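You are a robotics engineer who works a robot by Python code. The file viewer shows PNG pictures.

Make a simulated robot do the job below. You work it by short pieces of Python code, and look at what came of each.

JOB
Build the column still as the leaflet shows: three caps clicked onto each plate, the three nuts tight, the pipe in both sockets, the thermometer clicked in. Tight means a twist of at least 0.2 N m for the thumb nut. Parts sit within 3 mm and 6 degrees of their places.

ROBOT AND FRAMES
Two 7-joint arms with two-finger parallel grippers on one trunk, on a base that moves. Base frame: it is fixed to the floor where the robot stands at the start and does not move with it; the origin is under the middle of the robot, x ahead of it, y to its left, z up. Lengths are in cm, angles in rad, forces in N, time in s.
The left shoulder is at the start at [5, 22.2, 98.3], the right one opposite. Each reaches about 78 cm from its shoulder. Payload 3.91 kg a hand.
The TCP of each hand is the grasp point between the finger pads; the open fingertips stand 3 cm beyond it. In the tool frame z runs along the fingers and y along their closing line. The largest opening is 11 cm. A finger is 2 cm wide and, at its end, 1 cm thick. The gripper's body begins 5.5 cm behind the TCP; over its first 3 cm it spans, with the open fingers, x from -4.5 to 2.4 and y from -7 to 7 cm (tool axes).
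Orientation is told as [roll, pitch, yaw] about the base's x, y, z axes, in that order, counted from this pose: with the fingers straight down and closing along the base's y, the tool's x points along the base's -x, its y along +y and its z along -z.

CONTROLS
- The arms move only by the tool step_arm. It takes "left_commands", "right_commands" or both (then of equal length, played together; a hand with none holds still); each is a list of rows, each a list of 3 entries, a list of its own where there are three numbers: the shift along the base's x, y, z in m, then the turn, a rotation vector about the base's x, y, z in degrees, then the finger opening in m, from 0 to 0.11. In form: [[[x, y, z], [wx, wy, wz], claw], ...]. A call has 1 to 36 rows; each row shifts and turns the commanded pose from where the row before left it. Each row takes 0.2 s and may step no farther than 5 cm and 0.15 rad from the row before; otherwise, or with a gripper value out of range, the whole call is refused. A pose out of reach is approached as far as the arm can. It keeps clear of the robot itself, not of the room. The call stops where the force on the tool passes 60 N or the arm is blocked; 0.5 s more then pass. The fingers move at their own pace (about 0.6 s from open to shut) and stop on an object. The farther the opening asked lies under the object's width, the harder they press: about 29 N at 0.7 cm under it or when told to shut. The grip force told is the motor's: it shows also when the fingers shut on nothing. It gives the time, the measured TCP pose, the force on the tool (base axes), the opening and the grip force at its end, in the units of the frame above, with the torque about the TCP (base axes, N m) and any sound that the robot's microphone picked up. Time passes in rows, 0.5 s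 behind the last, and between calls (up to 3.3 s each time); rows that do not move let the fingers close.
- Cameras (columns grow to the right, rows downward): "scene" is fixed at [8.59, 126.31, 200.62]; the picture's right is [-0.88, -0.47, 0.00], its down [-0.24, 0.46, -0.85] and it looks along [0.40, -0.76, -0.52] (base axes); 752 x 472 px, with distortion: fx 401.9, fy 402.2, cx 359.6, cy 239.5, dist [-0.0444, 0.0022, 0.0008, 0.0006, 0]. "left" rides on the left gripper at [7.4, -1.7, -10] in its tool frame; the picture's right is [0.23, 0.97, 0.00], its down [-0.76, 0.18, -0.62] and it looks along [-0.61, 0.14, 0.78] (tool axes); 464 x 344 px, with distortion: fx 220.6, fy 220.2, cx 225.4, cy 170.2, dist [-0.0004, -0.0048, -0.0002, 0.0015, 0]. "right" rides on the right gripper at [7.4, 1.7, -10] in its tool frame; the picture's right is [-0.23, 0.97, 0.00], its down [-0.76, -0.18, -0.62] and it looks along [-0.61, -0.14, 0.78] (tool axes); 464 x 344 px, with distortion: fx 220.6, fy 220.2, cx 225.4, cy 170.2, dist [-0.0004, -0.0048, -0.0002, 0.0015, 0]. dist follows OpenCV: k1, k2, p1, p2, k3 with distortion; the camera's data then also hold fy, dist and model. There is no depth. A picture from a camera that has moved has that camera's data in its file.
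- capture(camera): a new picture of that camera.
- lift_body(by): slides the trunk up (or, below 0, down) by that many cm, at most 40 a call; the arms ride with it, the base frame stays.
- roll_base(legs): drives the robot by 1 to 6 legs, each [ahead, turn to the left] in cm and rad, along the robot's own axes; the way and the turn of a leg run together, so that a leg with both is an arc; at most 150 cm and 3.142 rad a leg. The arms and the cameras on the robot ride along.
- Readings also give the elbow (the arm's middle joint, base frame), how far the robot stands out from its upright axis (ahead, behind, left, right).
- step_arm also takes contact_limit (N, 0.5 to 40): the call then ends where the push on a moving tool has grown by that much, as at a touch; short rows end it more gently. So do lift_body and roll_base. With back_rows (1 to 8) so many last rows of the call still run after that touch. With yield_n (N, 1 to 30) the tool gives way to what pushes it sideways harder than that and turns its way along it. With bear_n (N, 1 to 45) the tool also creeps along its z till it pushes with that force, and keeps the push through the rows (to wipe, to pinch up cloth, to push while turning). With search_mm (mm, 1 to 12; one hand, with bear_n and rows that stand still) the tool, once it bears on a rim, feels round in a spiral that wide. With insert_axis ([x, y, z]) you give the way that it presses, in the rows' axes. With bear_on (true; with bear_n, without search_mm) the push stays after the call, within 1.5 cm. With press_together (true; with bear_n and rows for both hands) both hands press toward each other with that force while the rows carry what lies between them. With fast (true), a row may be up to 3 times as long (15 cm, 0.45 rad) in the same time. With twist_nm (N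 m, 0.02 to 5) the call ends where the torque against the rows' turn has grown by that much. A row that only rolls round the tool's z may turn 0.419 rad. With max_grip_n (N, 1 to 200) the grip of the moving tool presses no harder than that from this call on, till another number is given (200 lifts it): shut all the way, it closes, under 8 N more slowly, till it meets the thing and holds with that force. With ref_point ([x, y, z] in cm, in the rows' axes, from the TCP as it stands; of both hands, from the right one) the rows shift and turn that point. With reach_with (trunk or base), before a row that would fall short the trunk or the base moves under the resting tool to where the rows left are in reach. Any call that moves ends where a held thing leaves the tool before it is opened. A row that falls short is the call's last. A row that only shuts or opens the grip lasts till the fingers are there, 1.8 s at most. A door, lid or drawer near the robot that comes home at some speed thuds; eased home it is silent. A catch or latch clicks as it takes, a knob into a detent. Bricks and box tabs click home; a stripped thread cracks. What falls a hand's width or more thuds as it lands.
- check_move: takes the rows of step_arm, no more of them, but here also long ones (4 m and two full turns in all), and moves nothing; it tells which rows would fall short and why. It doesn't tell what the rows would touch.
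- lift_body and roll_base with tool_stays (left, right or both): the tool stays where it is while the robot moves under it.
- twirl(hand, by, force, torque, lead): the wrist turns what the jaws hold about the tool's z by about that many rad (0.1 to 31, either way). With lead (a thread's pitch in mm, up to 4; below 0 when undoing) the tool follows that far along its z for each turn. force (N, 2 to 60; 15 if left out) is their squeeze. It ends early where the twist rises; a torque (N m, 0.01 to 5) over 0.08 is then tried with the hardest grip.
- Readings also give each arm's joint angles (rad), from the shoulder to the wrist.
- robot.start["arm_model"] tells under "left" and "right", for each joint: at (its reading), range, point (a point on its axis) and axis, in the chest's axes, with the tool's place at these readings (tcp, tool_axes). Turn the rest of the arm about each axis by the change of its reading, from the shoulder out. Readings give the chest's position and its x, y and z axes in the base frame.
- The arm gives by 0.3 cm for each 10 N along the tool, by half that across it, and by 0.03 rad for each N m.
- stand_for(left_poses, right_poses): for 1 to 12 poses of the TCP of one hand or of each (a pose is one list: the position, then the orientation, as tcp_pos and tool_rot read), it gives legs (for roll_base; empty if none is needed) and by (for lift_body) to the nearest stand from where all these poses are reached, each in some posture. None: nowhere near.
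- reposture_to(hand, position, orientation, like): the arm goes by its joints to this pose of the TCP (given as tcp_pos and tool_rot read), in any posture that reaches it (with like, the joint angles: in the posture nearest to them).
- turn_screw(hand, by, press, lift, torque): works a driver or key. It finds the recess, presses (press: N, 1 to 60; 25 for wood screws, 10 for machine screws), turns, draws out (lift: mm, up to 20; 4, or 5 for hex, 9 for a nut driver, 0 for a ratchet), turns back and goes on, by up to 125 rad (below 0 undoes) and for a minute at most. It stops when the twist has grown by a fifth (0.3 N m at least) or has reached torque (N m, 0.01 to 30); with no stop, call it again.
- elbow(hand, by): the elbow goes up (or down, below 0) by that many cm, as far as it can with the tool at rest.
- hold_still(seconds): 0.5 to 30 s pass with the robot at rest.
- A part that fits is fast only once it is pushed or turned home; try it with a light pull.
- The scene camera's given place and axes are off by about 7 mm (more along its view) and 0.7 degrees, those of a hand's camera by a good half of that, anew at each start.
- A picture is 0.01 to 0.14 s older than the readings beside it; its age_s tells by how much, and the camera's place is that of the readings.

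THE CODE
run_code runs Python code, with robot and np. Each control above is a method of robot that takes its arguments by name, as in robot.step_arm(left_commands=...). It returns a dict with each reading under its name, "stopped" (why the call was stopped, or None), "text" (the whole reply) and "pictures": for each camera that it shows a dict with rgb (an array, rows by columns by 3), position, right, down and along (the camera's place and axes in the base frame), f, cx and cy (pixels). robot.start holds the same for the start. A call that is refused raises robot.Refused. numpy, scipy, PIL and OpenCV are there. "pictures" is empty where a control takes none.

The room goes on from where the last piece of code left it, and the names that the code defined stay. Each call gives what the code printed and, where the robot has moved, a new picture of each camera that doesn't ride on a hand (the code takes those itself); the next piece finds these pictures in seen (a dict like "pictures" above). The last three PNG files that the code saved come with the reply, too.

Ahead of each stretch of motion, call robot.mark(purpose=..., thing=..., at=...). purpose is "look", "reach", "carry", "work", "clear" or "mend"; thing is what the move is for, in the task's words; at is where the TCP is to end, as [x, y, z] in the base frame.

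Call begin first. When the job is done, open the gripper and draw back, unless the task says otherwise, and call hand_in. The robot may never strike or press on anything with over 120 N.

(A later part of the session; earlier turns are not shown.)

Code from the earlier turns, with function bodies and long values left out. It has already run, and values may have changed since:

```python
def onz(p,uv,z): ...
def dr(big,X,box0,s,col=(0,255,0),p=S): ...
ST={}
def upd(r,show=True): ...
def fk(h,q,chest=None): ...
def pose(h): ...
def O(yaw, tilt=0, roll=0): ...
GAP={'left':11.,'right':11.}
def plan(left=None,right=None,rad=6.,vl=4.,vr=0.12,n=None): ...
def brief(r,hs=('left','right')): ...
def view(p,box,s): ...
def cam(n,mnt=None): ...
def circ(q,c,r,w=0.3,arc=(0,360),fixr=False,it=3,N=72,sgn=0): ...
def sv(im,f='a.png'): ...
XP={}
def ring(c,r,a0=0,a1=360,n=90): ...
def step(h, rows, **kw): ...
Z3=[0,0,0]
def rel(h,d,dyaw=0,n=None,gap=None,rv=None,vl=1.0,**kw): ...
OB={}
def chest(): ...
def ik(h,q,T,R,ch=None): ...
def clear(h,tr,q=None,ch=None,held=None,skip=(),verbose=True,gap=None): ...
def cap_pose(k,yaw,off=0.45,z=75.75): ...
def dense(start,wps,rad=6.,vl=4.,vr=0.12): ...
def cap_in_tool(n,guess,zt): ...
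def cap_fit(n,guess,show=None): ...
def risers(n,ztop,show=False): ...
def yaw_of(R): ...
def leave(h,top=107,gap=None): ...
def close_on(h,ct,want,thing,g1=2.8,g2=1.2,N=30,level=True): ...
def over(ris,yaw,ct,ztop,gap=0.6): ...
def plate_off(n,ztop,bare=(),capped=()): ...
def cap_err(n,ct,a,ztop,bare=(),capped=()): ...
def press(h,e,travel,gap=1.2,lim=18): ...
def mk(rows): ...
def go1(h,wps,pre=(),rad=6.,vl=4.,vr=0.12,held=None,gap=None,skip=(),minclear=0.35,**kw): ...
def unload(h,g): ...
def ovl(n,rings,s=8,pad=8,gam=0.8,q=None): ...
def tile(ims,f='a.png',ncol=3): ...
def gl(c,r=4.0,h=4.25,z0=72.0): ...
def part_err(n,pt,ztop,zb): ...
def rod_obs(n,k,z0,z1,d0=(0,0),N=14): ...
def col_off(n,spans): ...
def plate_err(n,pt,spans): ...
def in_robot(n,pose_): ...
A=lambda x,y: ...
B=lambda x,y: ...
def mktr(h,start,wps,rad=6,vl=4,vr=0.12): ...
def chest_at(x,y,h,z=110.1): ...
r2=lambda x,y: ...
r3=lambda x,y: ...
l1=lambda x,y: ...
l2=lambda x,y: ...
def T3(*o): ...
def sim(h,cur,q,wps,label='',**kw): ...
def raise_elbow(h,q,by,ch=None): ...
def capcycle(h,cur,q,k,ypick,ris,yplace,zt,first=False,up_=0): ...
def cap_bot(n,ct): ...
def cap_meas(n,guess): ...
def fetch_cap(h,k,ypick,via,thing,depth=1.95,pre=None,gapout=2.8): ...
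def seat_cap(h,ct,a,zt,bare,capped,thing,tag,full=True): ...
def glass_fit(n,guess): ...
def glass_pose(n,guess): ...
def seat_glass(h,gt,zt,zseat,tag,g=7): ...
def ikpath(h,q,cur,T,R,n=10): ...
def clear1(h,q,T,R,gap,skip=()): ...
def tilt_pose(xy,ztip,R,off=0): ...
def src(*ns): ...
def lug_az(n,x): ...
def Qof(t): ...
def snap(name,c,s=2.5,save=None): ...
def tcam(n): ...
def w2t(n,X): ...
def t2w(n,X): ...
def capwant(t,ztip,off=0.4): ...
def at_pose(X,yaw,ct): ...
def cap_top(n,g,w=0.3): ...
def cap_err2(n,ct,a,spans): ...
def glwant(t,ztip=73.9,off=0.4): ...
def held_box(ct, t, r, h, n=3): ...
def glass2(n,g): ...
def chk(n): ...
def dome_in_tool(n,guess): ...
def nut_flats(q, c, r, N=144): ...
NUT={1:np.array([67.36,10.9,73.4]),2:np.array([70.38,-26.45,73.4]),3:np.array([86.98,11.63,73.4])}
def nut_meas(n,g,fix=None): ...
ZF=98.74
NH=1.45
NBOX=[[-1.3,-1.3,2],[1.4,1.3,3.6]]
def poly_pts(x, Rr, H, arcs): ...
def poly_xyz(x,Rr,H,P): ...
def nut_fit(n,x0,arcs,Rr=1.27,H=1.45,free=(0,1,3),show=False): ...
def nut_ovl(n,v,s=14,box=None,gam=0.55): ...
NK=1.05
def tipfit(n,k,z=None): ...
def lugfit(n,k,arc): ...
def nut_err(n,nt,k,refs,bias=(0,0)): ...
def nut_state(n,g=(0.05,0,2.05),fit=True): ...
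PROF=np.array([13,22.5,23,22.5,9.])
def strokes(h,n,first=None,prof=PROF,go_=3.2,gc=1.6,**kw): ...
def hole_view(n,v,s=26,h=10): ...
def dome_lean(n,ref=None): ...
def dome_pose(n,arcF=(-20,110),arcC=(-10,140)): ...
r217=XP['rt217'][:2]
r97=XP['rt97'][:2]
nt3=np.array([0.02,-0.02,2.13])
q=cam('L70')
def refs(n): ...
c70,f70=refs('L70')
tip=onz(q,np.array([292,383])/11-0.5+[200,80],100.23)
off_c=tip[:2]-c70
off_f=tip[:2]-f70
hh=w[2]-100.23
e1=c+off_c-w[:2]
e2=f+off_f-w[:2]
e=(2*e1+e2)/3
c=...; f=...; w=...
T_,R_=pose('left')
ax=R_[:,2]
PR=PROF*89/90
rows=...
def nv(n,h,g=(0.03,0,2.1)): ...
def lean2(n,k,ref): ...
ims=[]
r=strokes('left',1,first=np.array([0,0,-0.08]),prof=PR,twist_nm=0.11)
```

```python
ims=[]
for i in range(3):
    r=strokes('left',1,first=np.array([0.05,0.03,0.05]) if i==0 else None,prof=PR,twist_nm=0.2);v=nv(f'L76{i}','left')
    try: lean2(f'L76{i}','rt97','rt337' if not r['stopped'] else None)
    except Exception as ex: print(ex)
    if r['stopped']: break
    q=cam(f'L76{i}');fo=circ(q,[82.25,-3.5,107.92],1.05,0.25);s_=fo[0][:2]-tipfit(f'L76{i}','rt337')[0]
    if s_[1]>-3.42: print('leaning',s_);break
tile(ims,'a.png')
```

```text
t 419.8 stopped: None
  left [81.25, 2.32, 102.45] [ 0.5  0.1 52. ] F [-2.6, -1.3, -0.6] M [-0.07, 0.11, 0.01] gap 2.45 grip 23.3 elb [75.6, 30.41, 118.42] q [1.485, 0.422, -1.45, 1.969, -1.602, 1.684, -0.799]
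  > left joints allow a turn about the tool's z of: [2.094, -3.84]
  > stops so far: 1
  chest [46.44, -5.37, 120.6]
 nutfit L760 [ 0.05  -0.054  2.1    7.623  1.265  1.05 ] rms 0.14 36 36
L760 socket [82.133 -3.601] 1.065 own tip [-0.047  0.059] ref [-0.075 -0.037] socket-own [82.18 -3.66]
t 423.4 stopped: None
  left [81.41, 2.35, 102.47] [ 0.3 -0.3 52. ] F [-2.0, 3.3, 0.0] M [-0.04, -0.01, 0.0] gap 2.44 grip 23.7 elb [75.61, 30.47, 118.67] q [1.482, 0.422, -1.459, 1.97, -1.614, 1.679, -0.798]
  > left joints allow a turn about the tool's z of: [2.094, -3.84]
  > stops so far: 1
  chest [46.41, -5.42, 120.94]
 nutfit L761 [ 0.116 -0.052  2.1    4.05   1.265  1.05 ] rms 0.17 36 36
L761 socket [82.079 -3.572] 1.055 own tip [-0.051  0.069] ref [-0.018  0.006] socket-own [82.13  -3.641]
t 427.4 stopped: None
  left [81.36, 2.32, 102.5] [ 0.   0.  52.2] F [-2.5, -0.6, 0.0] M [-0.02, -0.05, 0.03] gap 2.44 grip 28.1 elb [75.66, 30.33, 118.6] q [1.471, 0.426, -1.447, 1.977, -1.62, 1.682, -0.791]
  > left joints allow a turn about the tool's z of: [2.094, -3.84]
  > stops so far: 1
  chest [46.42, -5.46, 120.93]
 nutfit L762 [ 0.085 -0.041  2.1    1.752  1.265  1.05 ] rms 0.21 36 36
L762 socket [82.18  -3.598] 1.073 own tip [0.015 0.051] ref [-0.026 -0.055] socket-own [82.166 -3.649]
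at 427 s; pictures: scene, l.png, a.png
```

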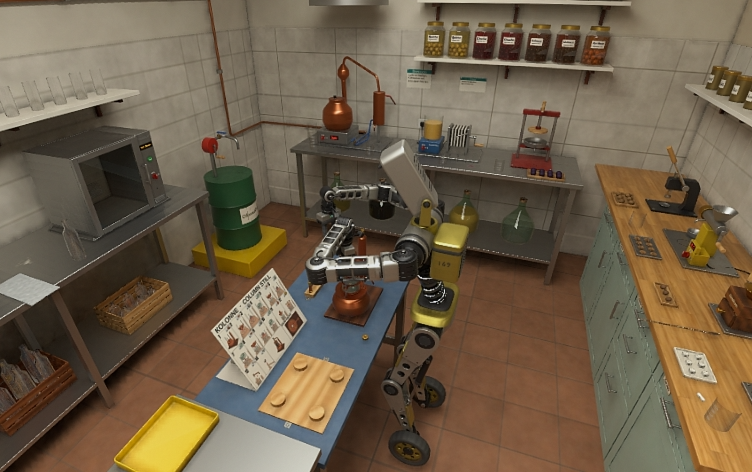

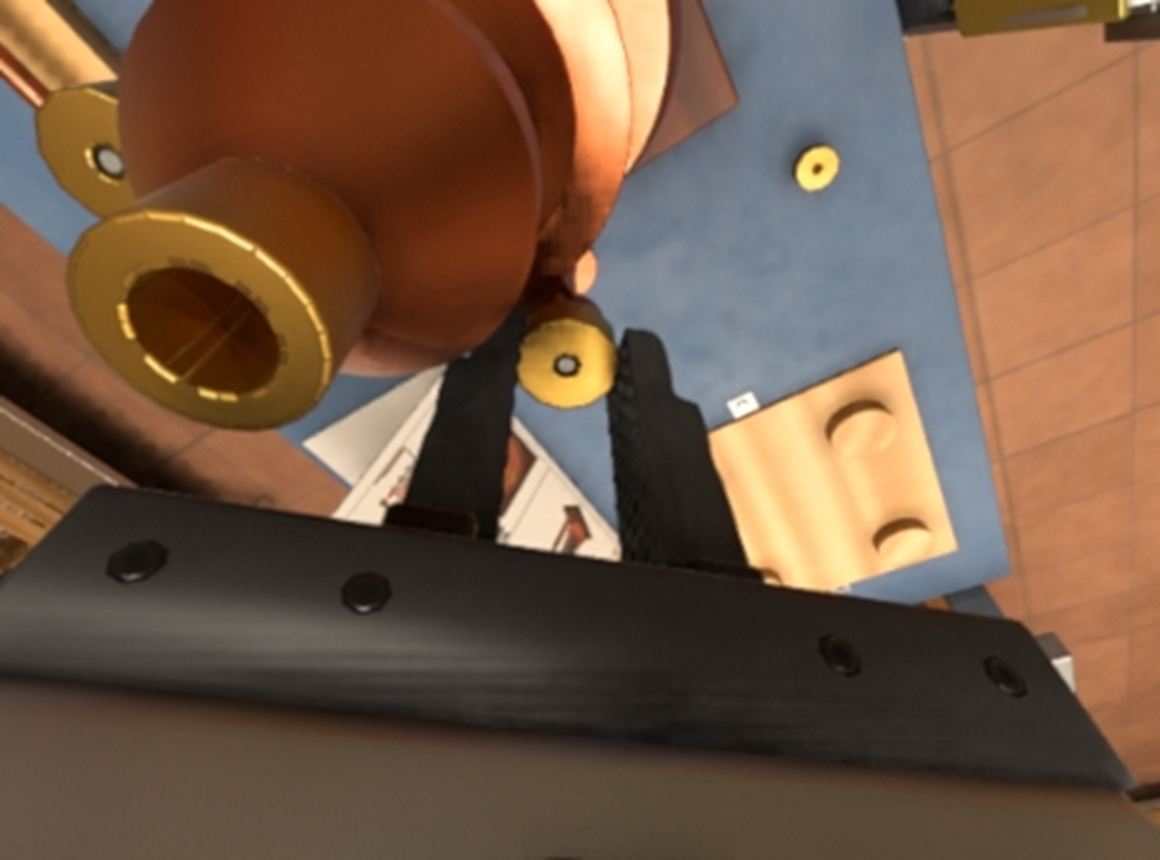

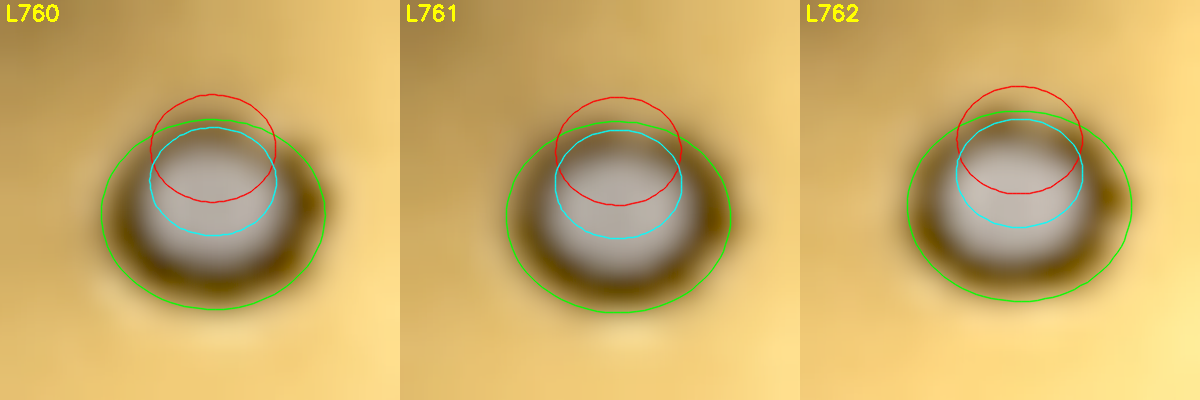

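```python
ims=[]
for i in range(4):
    r=strokes('left',1,prof=PR,twist_nm=0.2);v=nv(f'L77{i}','left')
    try: lean2(f'L77{i}','rt97','rt337' if not r['stopped'] else None)
    except Exception as ex: print(ex)
    if r['stopped']: break
    q=cam(f'L77{i}');fo=circ(q,[82.25,-3.5,107.92],1.05,0.25);s_=fo[0][:2]-tipfit(f'L77{i}','rt337')[0]
    if s_[1]>-3.44: print('leaning',s_);break
tile(ims,'a.png',ncol=4)
```

```text
t 430.8 stopped: None
  left [81.35, 2.27, 102.62] [ 0.2  0.1 51.9] F [-2.1, -1.1, -0.5] M [-0.02, -0.02, 0.01] gap 2.44 grip 22.9 elb [75.62, 30.39, 118.71] q [1.473, 0.426, -1.452, 1.974, -1.62, 1.677, -0.798]
  > left joints allow a turn about the tool's z of: [2.094, -3.84]
  > stops so far: 1
  chest [46.37, -5.34, 121.14]
 nutfit L770 [ 0.035 -0.065  2.1    3.653  1.265  1.05 ] rms 0.16 36 36
L770 socket [82.275 -3.617] 1.078 own tip [0.05  0.034] ref [ 0.074 -0.056] socket-own [82.225 -3.651]
t 434.4 stopped: None
  left [81.4, 2.31, 102.62] [ 0.3 -0.2 52. ] F [-2.5, -0.3, 0.3] M [0.05, 0.0, 0.02] gap 2.45 grip 23.2 elb [75.78, 30.18, 118.24] q [1.466, 0.421, -1.445, 1.97, -1.623, 1.689, -0.798]
  > left joints allow a turn about the tool's z of: [2.094, -3.84]
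  > stops so far: 1
  chest [46.37, -5.34, 121.14]
 nutfit L771 [ 0.127 -0.067  2.1    2.981  1.265  1.05 ] rms 0.22 36 36
L771 socket [82.236 -3.589] 1.081 own tip [0.006 0.028] ref [ 0.056 -0.077] socket-own [82.23  -3.618]
t 438.2 stopped: None
  left [81.41, 2.37, 102.62] [ 0.2  0.2 51.9] F [-3.9, -1.9, 0.6] M [-0.04, 0.05, 0.03] gap 2.44 grip 28.8 elb [75.75, 30.62, 118.64] q [1.468, 0.424, -1.449, 1.972, -1.621, 1.682, -0.801]
  > left joints allow a turn about the tool's z of: [2.094, -3.84]
  > stops so far: 1
  chest [46.25, -5.37, 121.19]
 nutfit L772 [ 0.141 -0.063  2.1    0.769  1.265  1.05 ] rms 0.2 36 36
L772 socket [82.215 -3.405] 1.077 own tip [0.044 0.121] ref [0.017 0.049] socket-own [82.171 -3.527]
t 442.3 stopped: None
  left [81.43, 2.39, 102.59] [ 0.4  0.1 51.9] F [-2.2, -0.1, -1.0] M [-0.05, 0.04, 0.06] gap 2.45 grip 24.0 elb [75.74, 30.27, 118.36] q [1.461, 0.422, -1.442, 1.97, -1.627, 1.691, -0.798]
  > left joints allow a turn about the tool's z of: [2.094, -3.84]
  > stops so far: 1
  chest [46.26, -5.35, 121.19]
 nutfit L773 [ 0.176 -0.073  2.1    0.971  1.265  1.05 ] rms 0.22 36 36
L773 socket [82.275 -3.398] 1.076 own tip [0.044 0.014] ref [ 0.052 -0.011] socket-own [82.231 -3.412]
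leaning [82.22465514 -3.3891845 ]
at 442 s; pictures: scene, l.png, a.png
```

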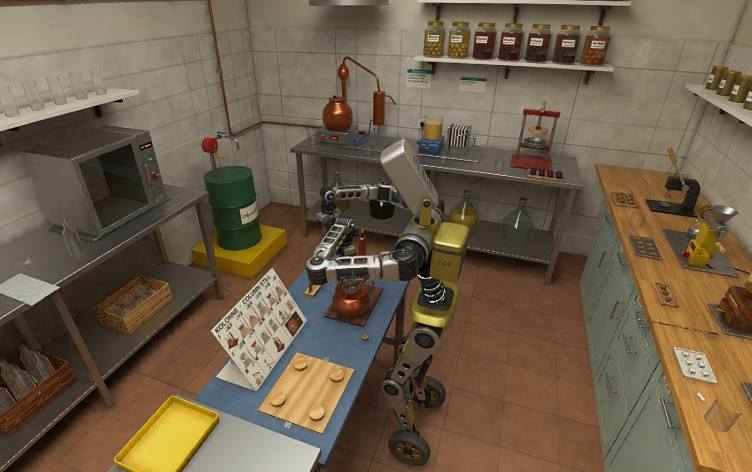

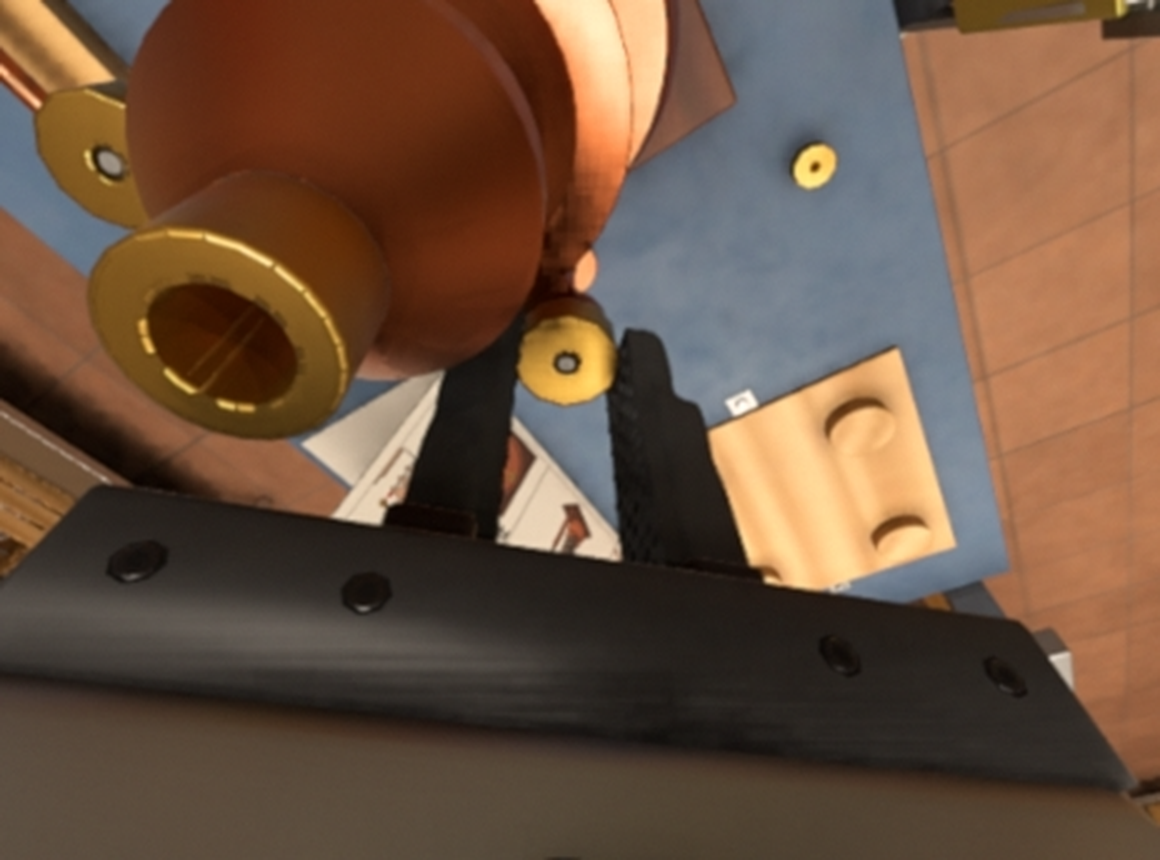

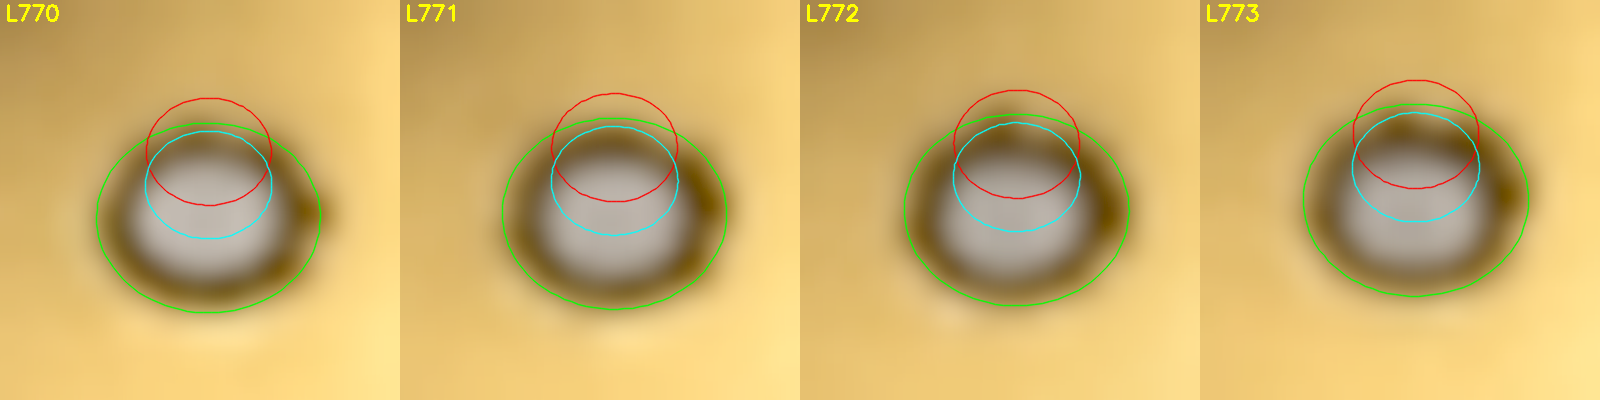

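```python
T_,R_=pose('left');ax=R_[:,2];robot.mark(purpose='mend',thing='thumb nut',at=T_.tolist())
rows=[(Z3,-ax*a,1.6) for a in PR]+[(Z3,Z3,3.2)]+[(Z3,ax*a,3.2) for a in PR]+[(Z3,Z3,1.6)]+[(Z3,-ax*a,1.6) for a in PR]
r=step('left',rows)
ims=[];v=nv('L78','left');c,f=refs('L78');print(tipfit('L78','rt97'));refs('L72');refs('L71');refs('L70')
```

```text
t 447.0 stopped: None
  left [81.51, 2.46, 102.71] [  0.   -0.5 141.4] F [-0.4, 0.3, 2.6] M [-0.01, 0.05, -0.02] gap 2.43 grip 28.5 elb [75.59, 30.51, 117.57] q [1.443, 0.419, -1.414, 1.969, -1.632, 1.719, 0.759]
  > left joints allow a turn about the tool's z of: [3.665, -2.269]
  > stops so far: 1
  chest [46.44, -5.48, 120.88]
 nutfit L78 [ 0.208 -0.069  2.1    9.325  1.265  1.05 ] rms 0.17 36 36
L78 socket [82.255 -3.501] 1.092 cone [82.386 -3.433] 0.004 rim [82.245 -3.49 ] 0.004
(array([0.04366153, 0.06759757]), np.float64(0.204), 0.004)
L72 socket [82.241 -3.435] 1.095 cone [82.342 -3.384] 0.002 rim [82.193 -3.434] 0.005
L71 socket [82.399 -3.46 ] 1.088 cone [82.388 -3.469] 0.003 rim [82.257 -3.562] 0.008
L70 socket [82.38  -3.406] 1.065 cone [82.382 -3.442] 0.003 rim [82.253 -3.507] 0.008
at 447 s; pictures: scene, l.png
```

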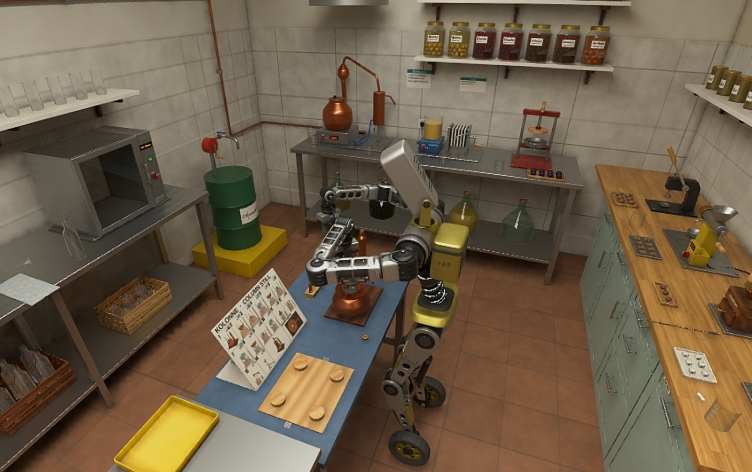

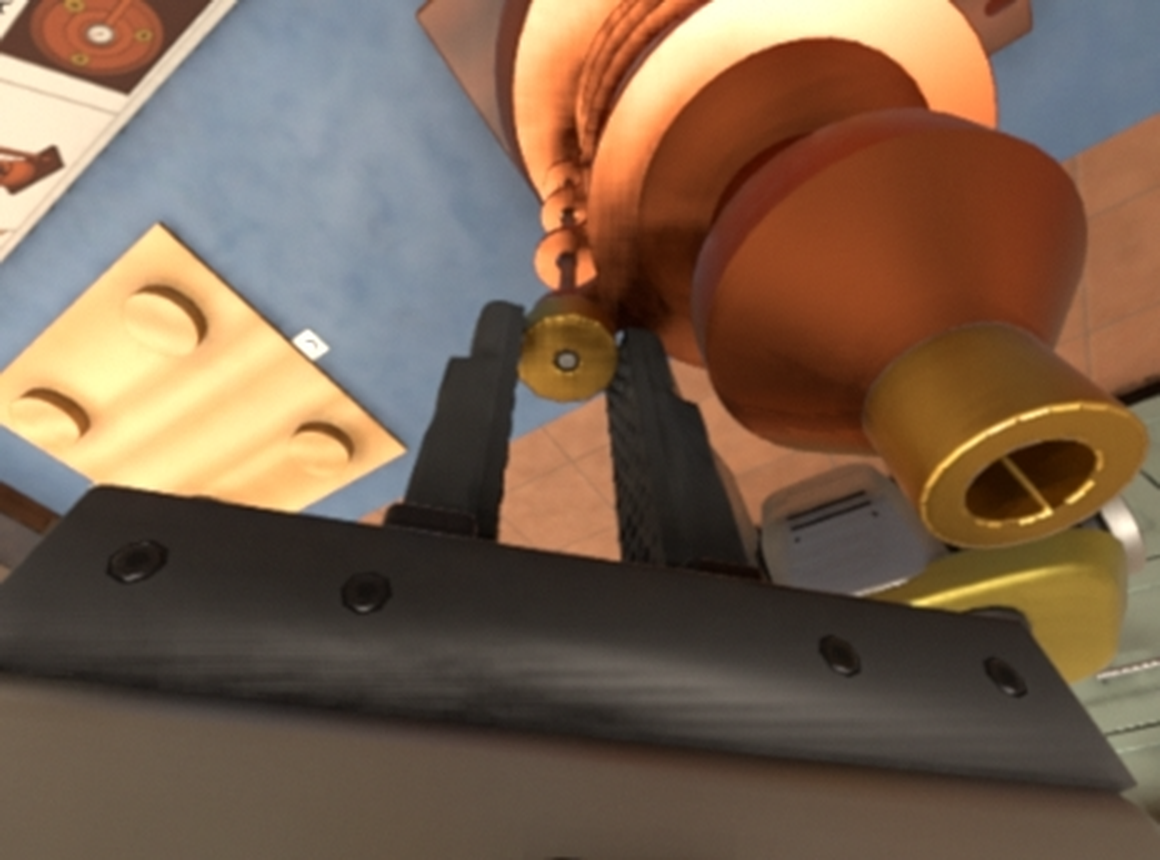

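```python
OB['nut97']=(np.vstack([ring(np.r_[r97,z],1.32,n=16) for z in(99.2,100.2)]),0)
T_,R_=pose('left');yw=185;tg=NUT[1]+[0,0,2.1];GAP['left']=3.2
L=[(T_+[-0.1,0.3,1.8],R_,3.2),(T_+[-3,4.5,3.2],O(145),4),(np.array([72.3,11,98.]),O(170),4.4),(tg+[1,0,9],O(yw),4.4),(tg+[0,0,3],O(yw),4.4),(tg,O(yw),4.4)]
cm,tr=plan(left=L,rad=3);clear('left',tr['left'],skip=('table',));ck=robot.check_move(left_commands=cm['left_commands'][:36])['text'];print(ck)
if 'every row' in ck:
    robot.mark(purpose='reach',thing='thumb nut',at=tg.tolist())
    r=go1('left',L,pre=[(Z3,Z3,3.2)],rad=3,skip=('table',))
    p=snap('Ln1a','left');m1=nut_meas('Ln1a',w2t('Ln1a',NUT[1]));print(t2w('Ln1a',m1[0]))
```

```text
left clear {'nut97': (0.2, 0), 'domeon': (0.6, 0), 'rt97': (1.2, 0), 'stack': (1.3, 0), 'boiler': (5.3, 13)} ikerr 0.0001 q [ 0.8   0.75 -1.82  2.1  -2.49  1.27  1.55] elbow [ 63.3  37.7 104.5]
every row is in reach
left clear {'nut97': (0.2, 0), 'domeon': (0.6, 0), 'rt97': (1.2, 0), 'stack': (1.3, 0), 'boiler': (5.3, 13)} ikerr 0.0001 q [ 0.8   0.75 -1.82  2.1  -2.49  1.27  1.55] elbow [ 63.3  37.7 104.5]
t 450.6 stopped: None
  left [67.36, 10.9, 75.41] [-3.000e-01  1.000e-01 -1.754e+02] F [-0.4, -0.5, 0.1] M [-0.06, -0.01, 0.01] gap 4.4 grip 0.2 elb [63.06, 37.56, 104.62] q [0.785, 0.745, -1.806, 2.08, -2.496, 1.274, 1.536]
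  > left joints allow a turn about the tool's z of: [5.061, -2.094]
  > stops so far: 1
  chest [46.28, -5.47, 121.23]
 nut [-0.054  0.041  1.966] r 1.324 0.012 hole [-0.188  0.063  1.966] 0.191 0.017 flats [2.309e+01 1.600e-02 1.325e+00]
[67.36063882 10.93125379 73.40017573]
at 451 s; pictures: scene, l.png
```

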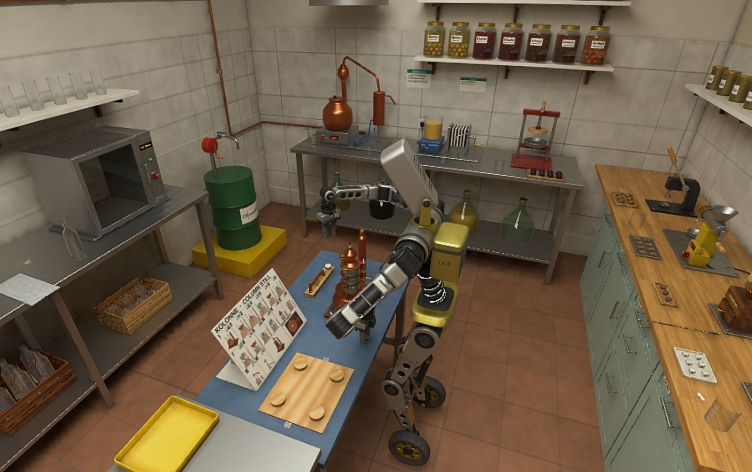

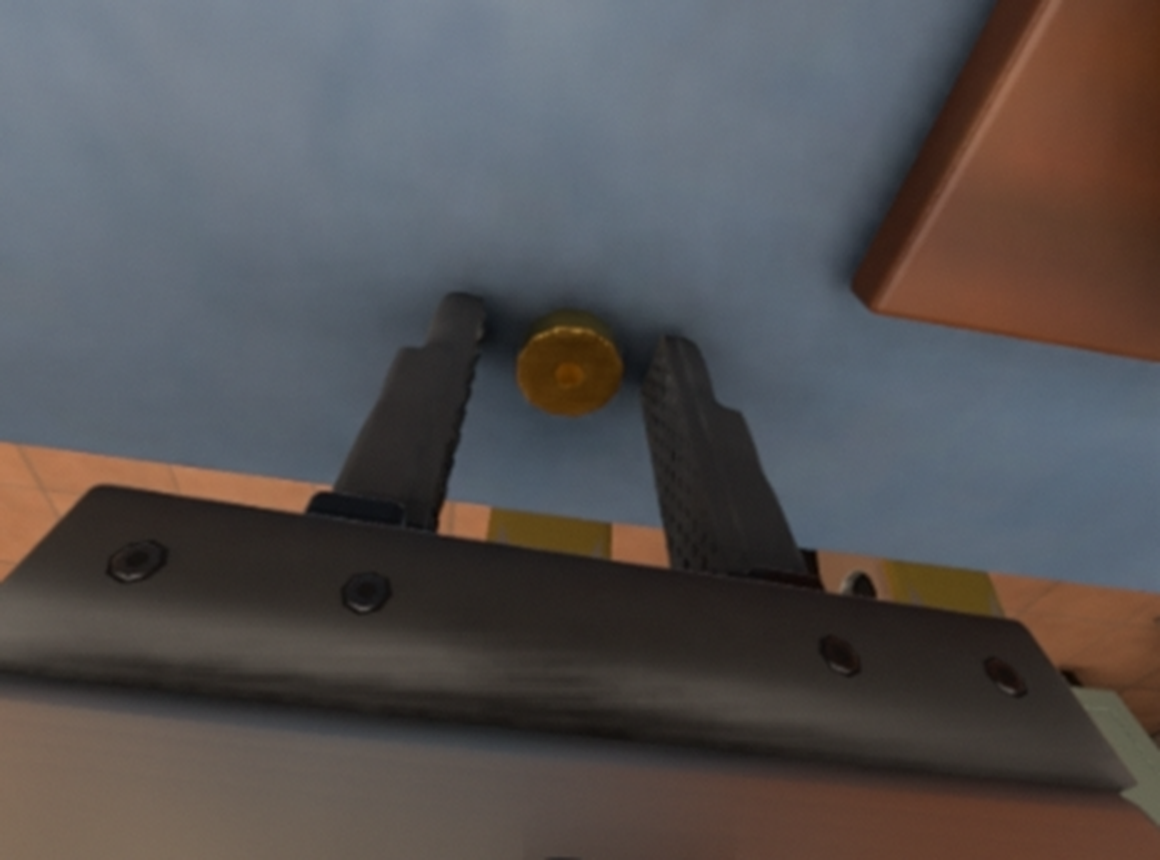

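```python
T_,R_=pose('left');d=R_@((m1[0]-[0,0,2.05])*0.6)
step('left',[(d,Z3,3.4),(Z3,Z3,1.6),(Z3,Z3,1.6)],max_grip_n=30)
p=snap('Ln1b','left',save=False);v=nut_fit('Ln1b',[0,0,w2t('Ln1b',NUT[1])[2],22],[(0,125,235),(0,-50,50)],Rr=1.265,H=NK,free=(0,1,3));nt1=v[:3].copy()
T_,R_=pose('left');q=np.array(ST['left_joint angles'])
for yw in(245,250,255):
    pl=at_pose(np.r_[r217,100.23+NH+3.3],yw,nt1)
    Lp=[(T_+[0,0,7],R_,1.6),(np.array([69.5,3,97.]),O(200),1.6),(np.r_[r217+[-4.5,0.5],107.],O(yw-14),1.6),(pl+[-0.5,-0.3,0.6],O(yw-2),1.6),(pl,O(yw),1.6)]
    cm,tr=plan(left=Lp+[(pl-[0,0,4.6],O(yw),1.6)],rad=4);clear('left',tr['left'],skip=('table','rt217'),held=NBOX,gap=2.5);print(yw,len(cm['left_commands']),robot.check_move(left_commands=cm['left_commands'][:36])['text'])
```

```text
t 451.8 stopped: None
  left [67.44, 10.89, 75.41] [  -0.3    0.2 -175.6] F [0.8, 0.2, -0.2] M [0.01, -0.03, 0.01] gap 2.41 grip 23.4 elb [62.9, 37.56, 104.38] q [0.787, 0.744, -1.805, 2.082, -2.494, 1.278, 1.538]
  > left_mean force: [0.2, 0.21, -0.02]
  > right_mean force: [0.01, -0.13, -0.03]
  > left joints allow a turn about the tool's z of: [5.061, -2.094]
  > stops so far: 1
  chest [46.28, -5.47, 121.22]
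 nutfit Ln1b [-0.064 -0.101  2.066 23.985  1.265  1.05 ] rms 0.6 35 35
left clear {'domeon': (0.1, 16), 'stack': (0.5, 16), 'nut97': (4.7, 6), 'boiler': (5.2, 0), 'cond': (5.4, 16), 'rt97': (5.6, 6)} ikerr 0.0002 q [ 1.24  0.07 -1.28  1.89 -1.82  1.92  2.76] elbow [ 77.2  20.2 112.1]
245 17 every row is in reach
left clear {'domeon': (0.1, 16), 'stack': (0.5, 16), 'nut97': (4.7, 6), 'boiler': (5.2, 0), 'rt97': (5.6, 6), 'cond': (5.6, 16)} ikerr 0.0002 q [ 1.24  0.07 -1.28  1.89 -1.82  1.92  2.85] elbow [ 77.2  20.2 112.1]
250 17 every row is in reach
left clear {'domeon': (0.1, 17), 'stack': (0.5, 17), 'nut97': (4.7, 6), 'boiler': (5.2, 0), 'rt97': (5.6, 6), 'cond': (5.7, 17)} ikerr 0.0002 q [ 1.24  0.07 -1.28  1.89 -1.82  1.92  2.94] elbow [ 77.2  20.2 112.1]
255 18 every row is in reach
at 452 s; pictures: scene
```

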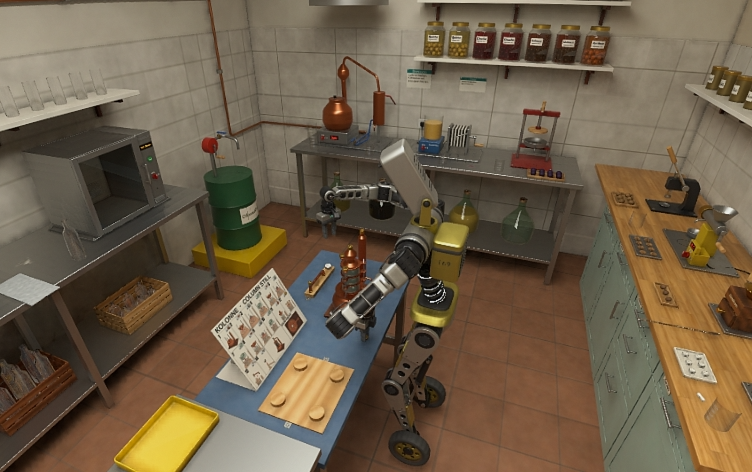

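```python
yw=251;pl=at_pose(np.r_[r217,100.23+NH+3.3],yw,nt1)
Lp=[(T_+[0,0,7],R_,1.6),(np.array([69.5,3,97.]),O(200),1.6),(np.r_[r217+[-4.5,0.5],107.],O(yw-14),1.6),(pl+[-0.5,-0.3,0.6],O(yw-2),1.6),(pl,O(yw),1.6)]
cm,tr=plan(left=Lp,rad=4)
for by in(0,3,6,9):
    q2=raise_elbow('left',q,by) if by else q;print(by,fk('left',q2)[2][3].round(1),q2.round(2));clear('left',tr['left'],q=q2,skip=('table',),held=NBOX,gap=2.5)
sv(nut_ovl('Ln1b',v,s=12,gam=0.45),'a.png')
```

```text
0 [ 63.1  37.4 104.5] [ 0.79  0.74 -1.8   2.08 -2.49  1.28  1.54]
left clear {'domeon': (1.2, 15), 'rt217': (2.9, 15), 'stack': (4.6, 10), 'nut97': (4.7, 6), 'boiler': (5.2, 0), 'rt97': (5.6, 6)} ikerr 0.0002 q [ 1.32  0.03 -1.19  1.88 -1.72  2.    2.9 ] elbow [ 77.9  19.3 114.5]
3 [ 67.1  36.5 107.5] [ 1.01  0.68 -2.06  2.08 -2.44  1.16  1.69]
left clear {'domeon': (1.2, 15), 'rt217': (2.9, 15), 'stack': (4.6, 10), 'nut97': (4.7, 6), 'boiler': (5.2, 0), 'rt97': (5.6, 6)} ikerr 0.0002 q [ 1.54  0.1  -1.38  1.88 -1.54  1.76  2.91] elbow [ 78.5  21.2 120.7]
6 [ 70.9  34.4 110.6] [ 1.2   0.57 -2.29  2.08 -2.41  1.04  1.86]
left clear {'domeon': (1.2, 15), 'rt217': (2.9, 15), 'stack': (4.6, 10), 'nut97': (4.7, 6), 'boiler': (5.2, 0), 'rt97': (5.6, 6)} ikerr 0.0002 q [ 1.77  0.12 -1.58  1.88 -1.38  1.52  2.89] elbow [ 77.9  21.7 127. ]
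9 [ 74.2  31.2 113.6] [ 1.35  0.43 -2.48  2.08 -2.4   0.9   2.04]
left clear {'domeon': (1.2, 15), 'rt217': (2.9, 15), 'stack': (4.6, 10), 'nut97': (4.7, 6), 'boiler': (5.2, 0), 'rt97': (5.6, 6)} ikerr 0.0001 q [ 1.98  0.1  -1.77  1.88 -1.22  1.31  2.83] elbow [ 76.2  20.9 132.8]
at 452 s; pictures: a.png
```

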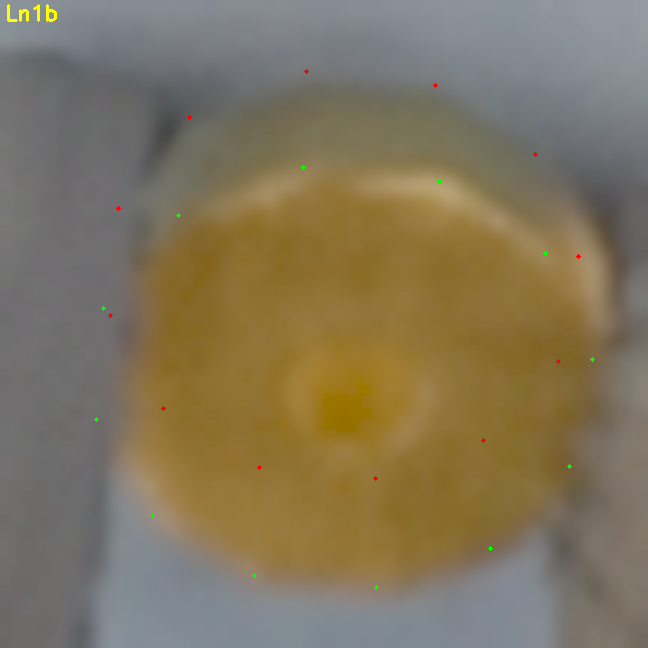

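```python
robot.mark(purpose='carry',thing='thumb nut',at=(pl-[0,0,4.4]).tolist())
r=upd(robot.elbow(hand='left',by=6.5),False);brief(r,('left',))
T_,R_=pose('left');Lp[0]=(T_+[0,0,7],R_,1.6)
cm,tr=plan(left=Lp,rad=4);ck=robot.check_move(left_commands=cm['left_commands'][:36])['text'];print(ck)
if 'every row' in ck:
    r=go1('left',Lp,rad=4,skip=('table',),held=NBOX,gap=2.5)
    p=snap('L79','left');v=nut_fit('L79',[-0.1,-0.03,2.03,22],[(0,125,235),(0,-50,50)],Rr=1.265,H=NK,free=(0,1,3))
    q=cam('L79');box=(200,80,260,170);s=11;im=view(q,box,s).copy()
    dr(im,ring(XP['rt217'],0.2),box[:2],s,p=q);dr(im,ring(np.r_[r217,ZF],1.09),box[:2],s,p=q);dr(im,ring(v[:3],0.35),box[:2],s,p=tcam('L79'));sv(im,'a.png')
```

```text
t 453.1 stopped: None
  left [67.4, 10.92, 75.61] [-3.000e-01  1.000e-01 -1.756e+02] F [-0.1, -0.5, 0.4] M [-0.04, 0.0, 0.04] gap 2.41 grip 23.0 elb [71.64, 34.03, 111.01] q [1.222, 0.555, -2.321, 2.084, -2.412, 1.018, 1.883]
  > stops so far: 1
  chest [46.28, -5.45, 121.22]
every row is in reach
left clear {'domeon': (1.2, 15), 'rt217': (2.9, 15), 'stack': (4.6, 10), 'nut97': (4.7, 6), 'boiler': (5.4, 1), 'rt97': (5.6, 6)} ikerr 0.0001 q [ 1.8   0.12 -1.61  1.88 -1.36  1.49  2.88] elbow [ 77.7  21.7 127.8]
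t 456.7 stopped: None
  left [77.65, -7.31, 107.01] [ 2.000e-01  1.000e-01 -1.089e+02] F [-0.3, 0.0, -0.4] M [-0.04, -0.02, 0.02] gap 2.41 grip 23.8 elb [77.93, 21.36, 124.9] q [1.74, 0.108, -1.52, 1.866, -1.395, 1.588, 2.901]
  > left joints allow a turn about the tool's z of: [5.934, -0.698]
  > stops so far: 1
  chest [46.5, -5.54, 119.95]
 nutfit L79 [-0.033 -0.046  2.03  22.982  1.265  1.05 ] rms 0.09 35 35
at 457 s; pictures: scene, l.png, a.png
```

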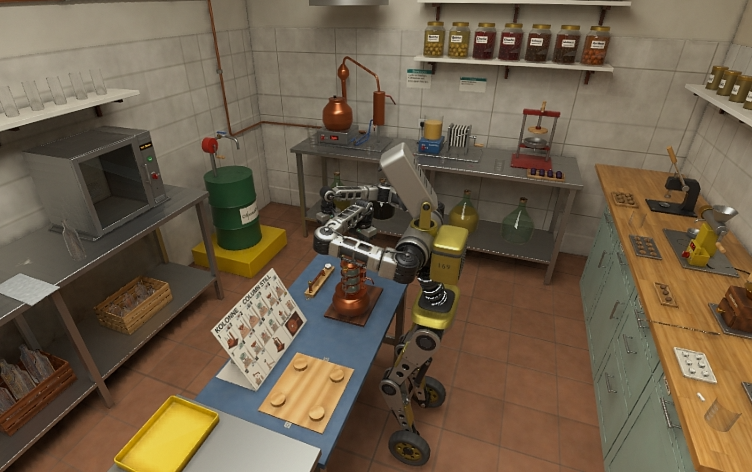

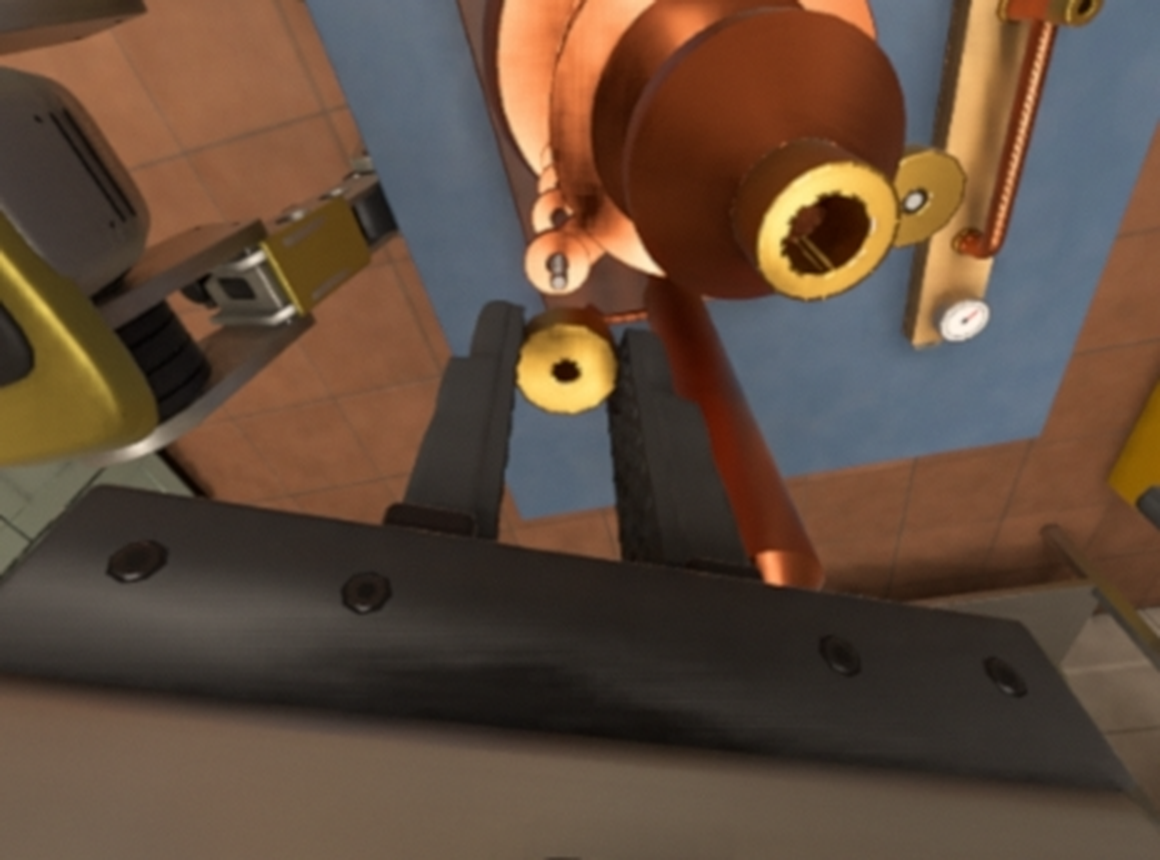

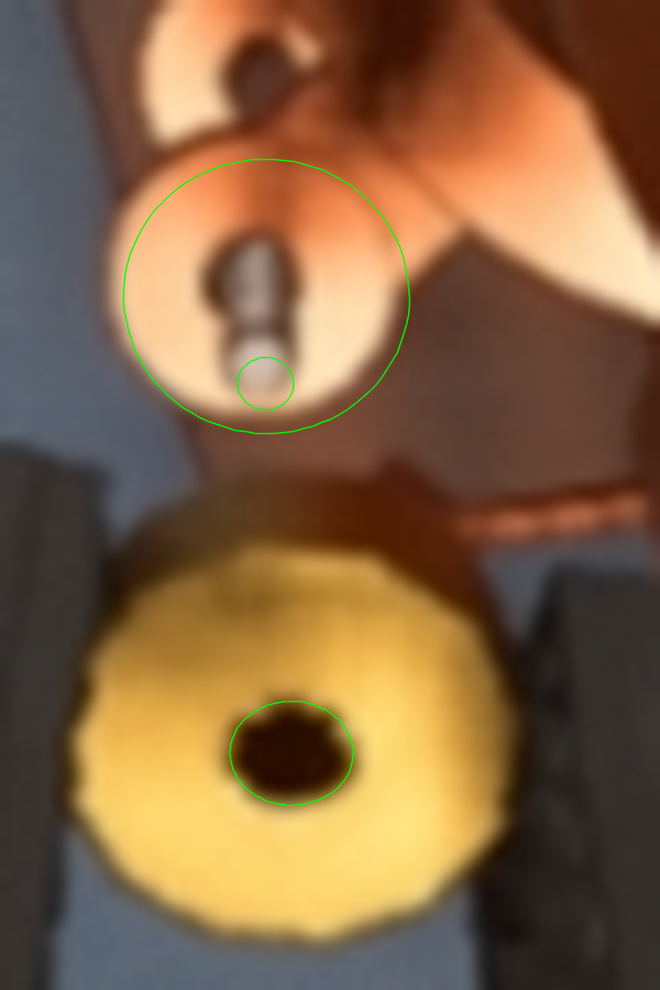

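```python
nt1=v[:3].copy();tip=onz(q,np.array([259,365])/11-0.5+[200,80],100.23);print(tip)
def refs2(n):
    q=cam(n);c=circ(q,[82.25,-3.55,ZF+0.3],3.33,0.25,arc=(120,215),fixr=True);t=tipfit(n,'rt337');print(n,'cone',c[0][:2].round(3),round(c[2],3),'tip337',t);return c[0][:2],t[0],t[2]
c0,t0,_=refs2('L79');w=t2w('L79',nt1+[0,0,NH]);e=tip[:2]-w[:2];hh=w[2]-100.23;print(e,hh)
rel('left',[e[0]*0.6,e[1]*0.6,-(hh-0.5)],vl=0.8)
p=snap('L80','left');c,t,_=refs2('L80');w=t2w('L80',nt1+[0,0,NH]);e1=tip[:2]+c-c0-w[:2];e2=tip[:2]+t-t0-w[:2];print(e1,e2,w[2]-100.23);e=e1
if np.linalg.norm(e)<0.2:
    r=step('left',[([e[0]*0.8,e[1]*0.8,-0.15],Z3,1.6)]+[([0,0,-0.17],Z3,1.6)]*7+[([0,0,-0.1],Z3,1.6)]*6,contact_limit=4)
    p=snap('L81','left');c,t,_=refs2('L81');w=t2w('L81',nt1+[0,0,NH]);print(tip[:2]+c-c0-w[:2],w[2]-100.23)
```

```text
[ 77.46918482  -7.03117007 100.23      ]
L79 cone [82.138 -3.327] 0.003 tip337 (array([0.0236285 , 0.13978679]), np.float64(0.209), 0.003)
[-0.18941202  0.2956158 ] 3.225353157570538
t 458.1 stopped: None
  left [77.44, -7.1, 104.21] [   0.3    0.2 -109. ] F [-0.1, 1.0, -1.5] M [0.02, -0.03, -0.02] gap 2.41 grip 23.7 elb [78.28, 21.52, 123.83] q [1.696, 0.115, -1.569, 1.894, -1.454, 1.546, 2.911]
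  > left joints allow a turn about the tool's z of: [5.934, 0.0]
  > stops so far: 1
  chest [46.49, -5.54, 119.95]
L80 cone [82.114 -3.26 ] 0.006 tip337 (array([0.11279708, 0.11694932]), np.float64(0.296), 0.032)
[-0.01037217  0.12653155] [0.10263798 0.03661756] 0.48473523797983376
t 461.1 stopped: stopped in row 13 (left hand): the force on the tool changed by as much as was asked; the commanded pose now lies on the row's line, as far along as the tool got
  left [77.44, -7.09, 102.73] [   0.3    0.2 -109. ] F [0.0, -0.6, 0.6] M [0.02, 0.01, 0.02] gap 2.41 grip 24.2 elb [78.42, 21.68, 122.71] q [1.672, 0.119, -1.599, 1.901, -1.487, 1.524, 2.915]
  > left joints allow a turn about the tool's z of: [5.934, 0.0]
  > stops so far: 1
  > stopped in row 13 (left hand): the force on the tool changed by as much as was asked; the commanded pose now lies on the row's line, as far along as the tool got
  chest [46.49, -5.54, 119.95]
L81 cone [82.092 -3.401] 0.005 tip337 (array([-0.02536777,  0.0148492 ]), np.float64(0.089), 0.009)
[-0.02142716 -0.01740141] -1.0022902838570928
at 461 s; pictures: scene, l.png
```

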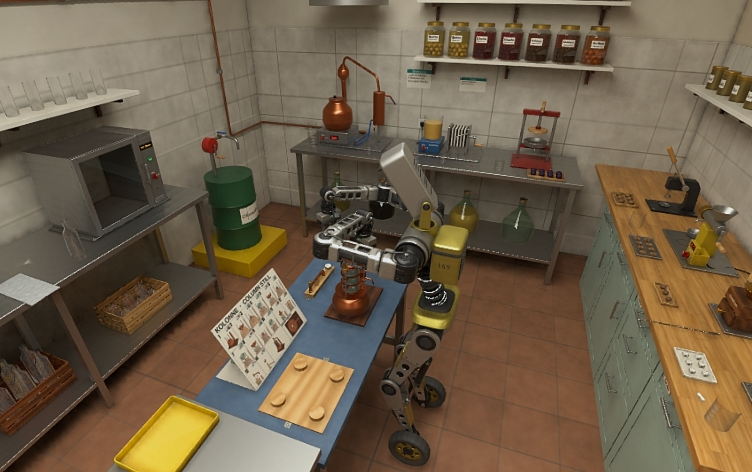

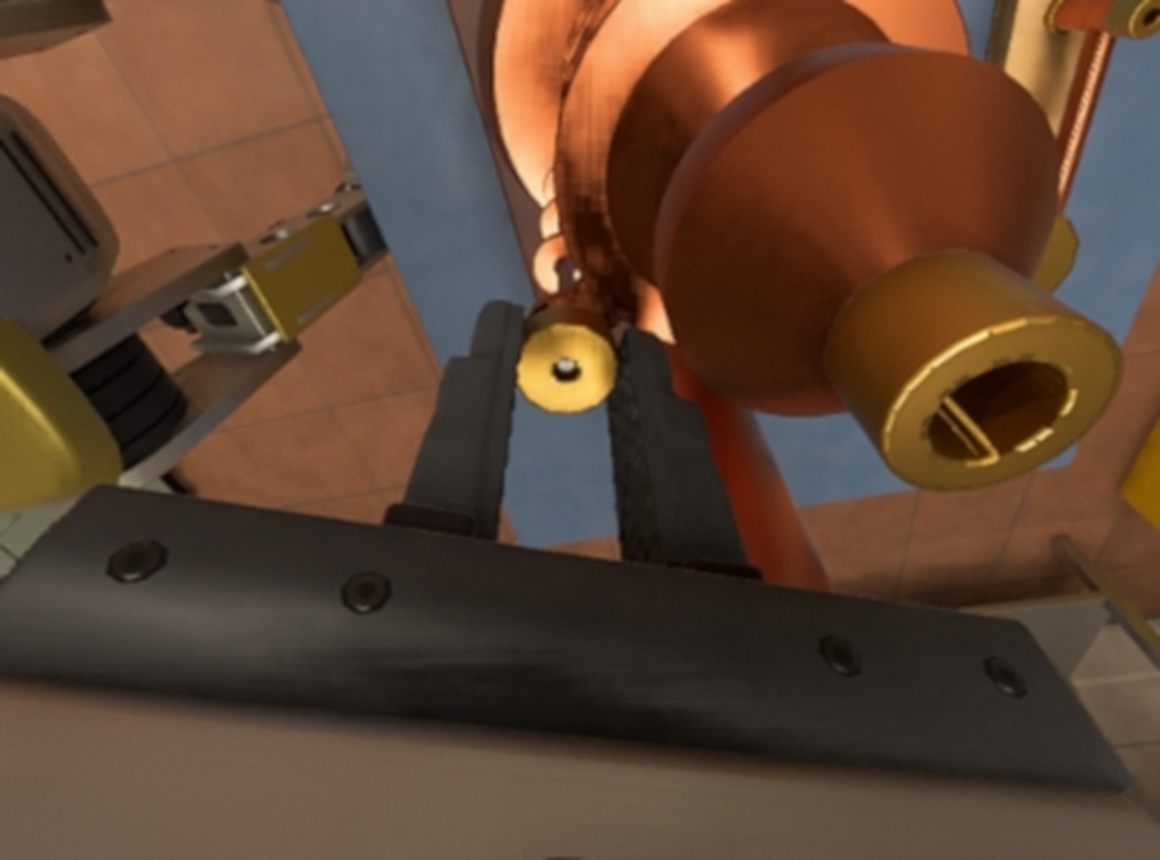

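```python
T_,R_=pose('left');ax=R_[:,2];robot.mark(purpose='work',thing='thumb nut',at=[float(r217[0]),float(r217[1]),102.5])
P2=np.array([12,22.5,23,20.5]);P2=np.array([11,20,21,19,7.])
rows=[(Z3,ax*a,1.6) for a in P2*79/78]
for i in range(2): rows+=[(Z3,Z3,3.2)]+[(Z3,-ax*a,3.2) for a in P2]+[(Z3,Z3,1.6)]+[(Z3,ax*a,1.6) for a in P2]
r=step('left',rows,bear_n=3,twist_nm=0.2,max_grip_n=200)
ims=[];v=nv('L82','left')
for i in range(3):
    if r['stopped']: break
    r=strokes('left',3,prof=P2,twist_nm=0.2);v=nv(f'L83{i}','left')
    if pose('left')[0][2]<102.3 or ST['left_elbow'][2]<117: print('check');break
tile(ims,'a.png',ncol=4)
```

```text
t 468.9 stopped: None
  left [77.53, -7.18, 102.64] [1.000e-01 2.000e-01 1.719e+02] F [0.8, -3.3, 2.4] M [-0.05, -0.05, 0.0] gap 2.53 grip 28.4 elb [78.77, 21.45, 121.71] q [1.628, 0.117, -1.564, 1.897, -1.515, 1.564, 1.536]
  > left joints allow a turn about the tool's z of: [4.538, -1.396]
  > stops so far: 1
  chest [46.48, -5.56, 119.95]
 nutfit L82 [-0.055 -0.038  2.1   18.478  1.265  1.05 ] rms 0.15 36 36
t 478.8 stopped: None
  left [77.44, -7.16, 102.58] [-1.000e-01  1.000e-01  1.722e+02] F [1.4, -2.4, 0.5] M [-0.08, 0.0, 0.06] gap 2.55 grip 28.4 elb [78.6, 21.53, 121.66] q [1.628, 0.113, -1.559, 1.894, -1.513, 1.573, 1.539]
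  > left joints allow a turn about the tool's z of: [4.538, -1.396]
  > stops so far: 1
  chest [46.35, -5.45, 119.74]
 nutfit L830 [-0.102 -0.026  2.1    5.31   1.265  1.05 ] rms 0.11 36 36
t 488.8 stopped: None
  left [77.47, -7.17, 102.58] [ -0.2   0.4 172.1] F [3.0, -1.6, -0.3] M [0.05, -0.04, 0.01] gap 2.57 grip 28.8 elb [78.7, 21.72, 121.75] q [1.618, 0.113, -1.567, 1.899, -1.532, 1.567, 1.545]
  > left joints allow a turn about the tool's z of: [4.538, -1.396]
  > stops so far: 1
  chest [46.45, -5.47, 120.25]
 nutfit L831 [-0.104 -0.026  2.1   10.538  1.265  1.05 ] rms 0.24 36 36
t 499.1 stopped: None
  left [77.44, -7.16, 102.6] [-1.000e-01  4.000e-01  1.719e+02] F [3.1, -1.9, 0.3] M [0.02, -0.02, 0.04] gap 2.58 grip 27.6 elb [78.59, 21.62, 121.61] q [1.625, 0.115, -1.56, 1.899, -1.522, 1.571, 1.541]
  > left joints allow a turn about the tool's z of: [4.538, -1.396]
  > stops so far: 1
  chest [46.42, -5.49, 119.95]
 nutfit L832 [-9.0000e-03 -4.0000e-02  2.1000e+00  1.3683e+01  1.2650e+00  1.0500e+00] rms 0.15 36 36
at 499 s; pictures: scene, l.png, a.png
```

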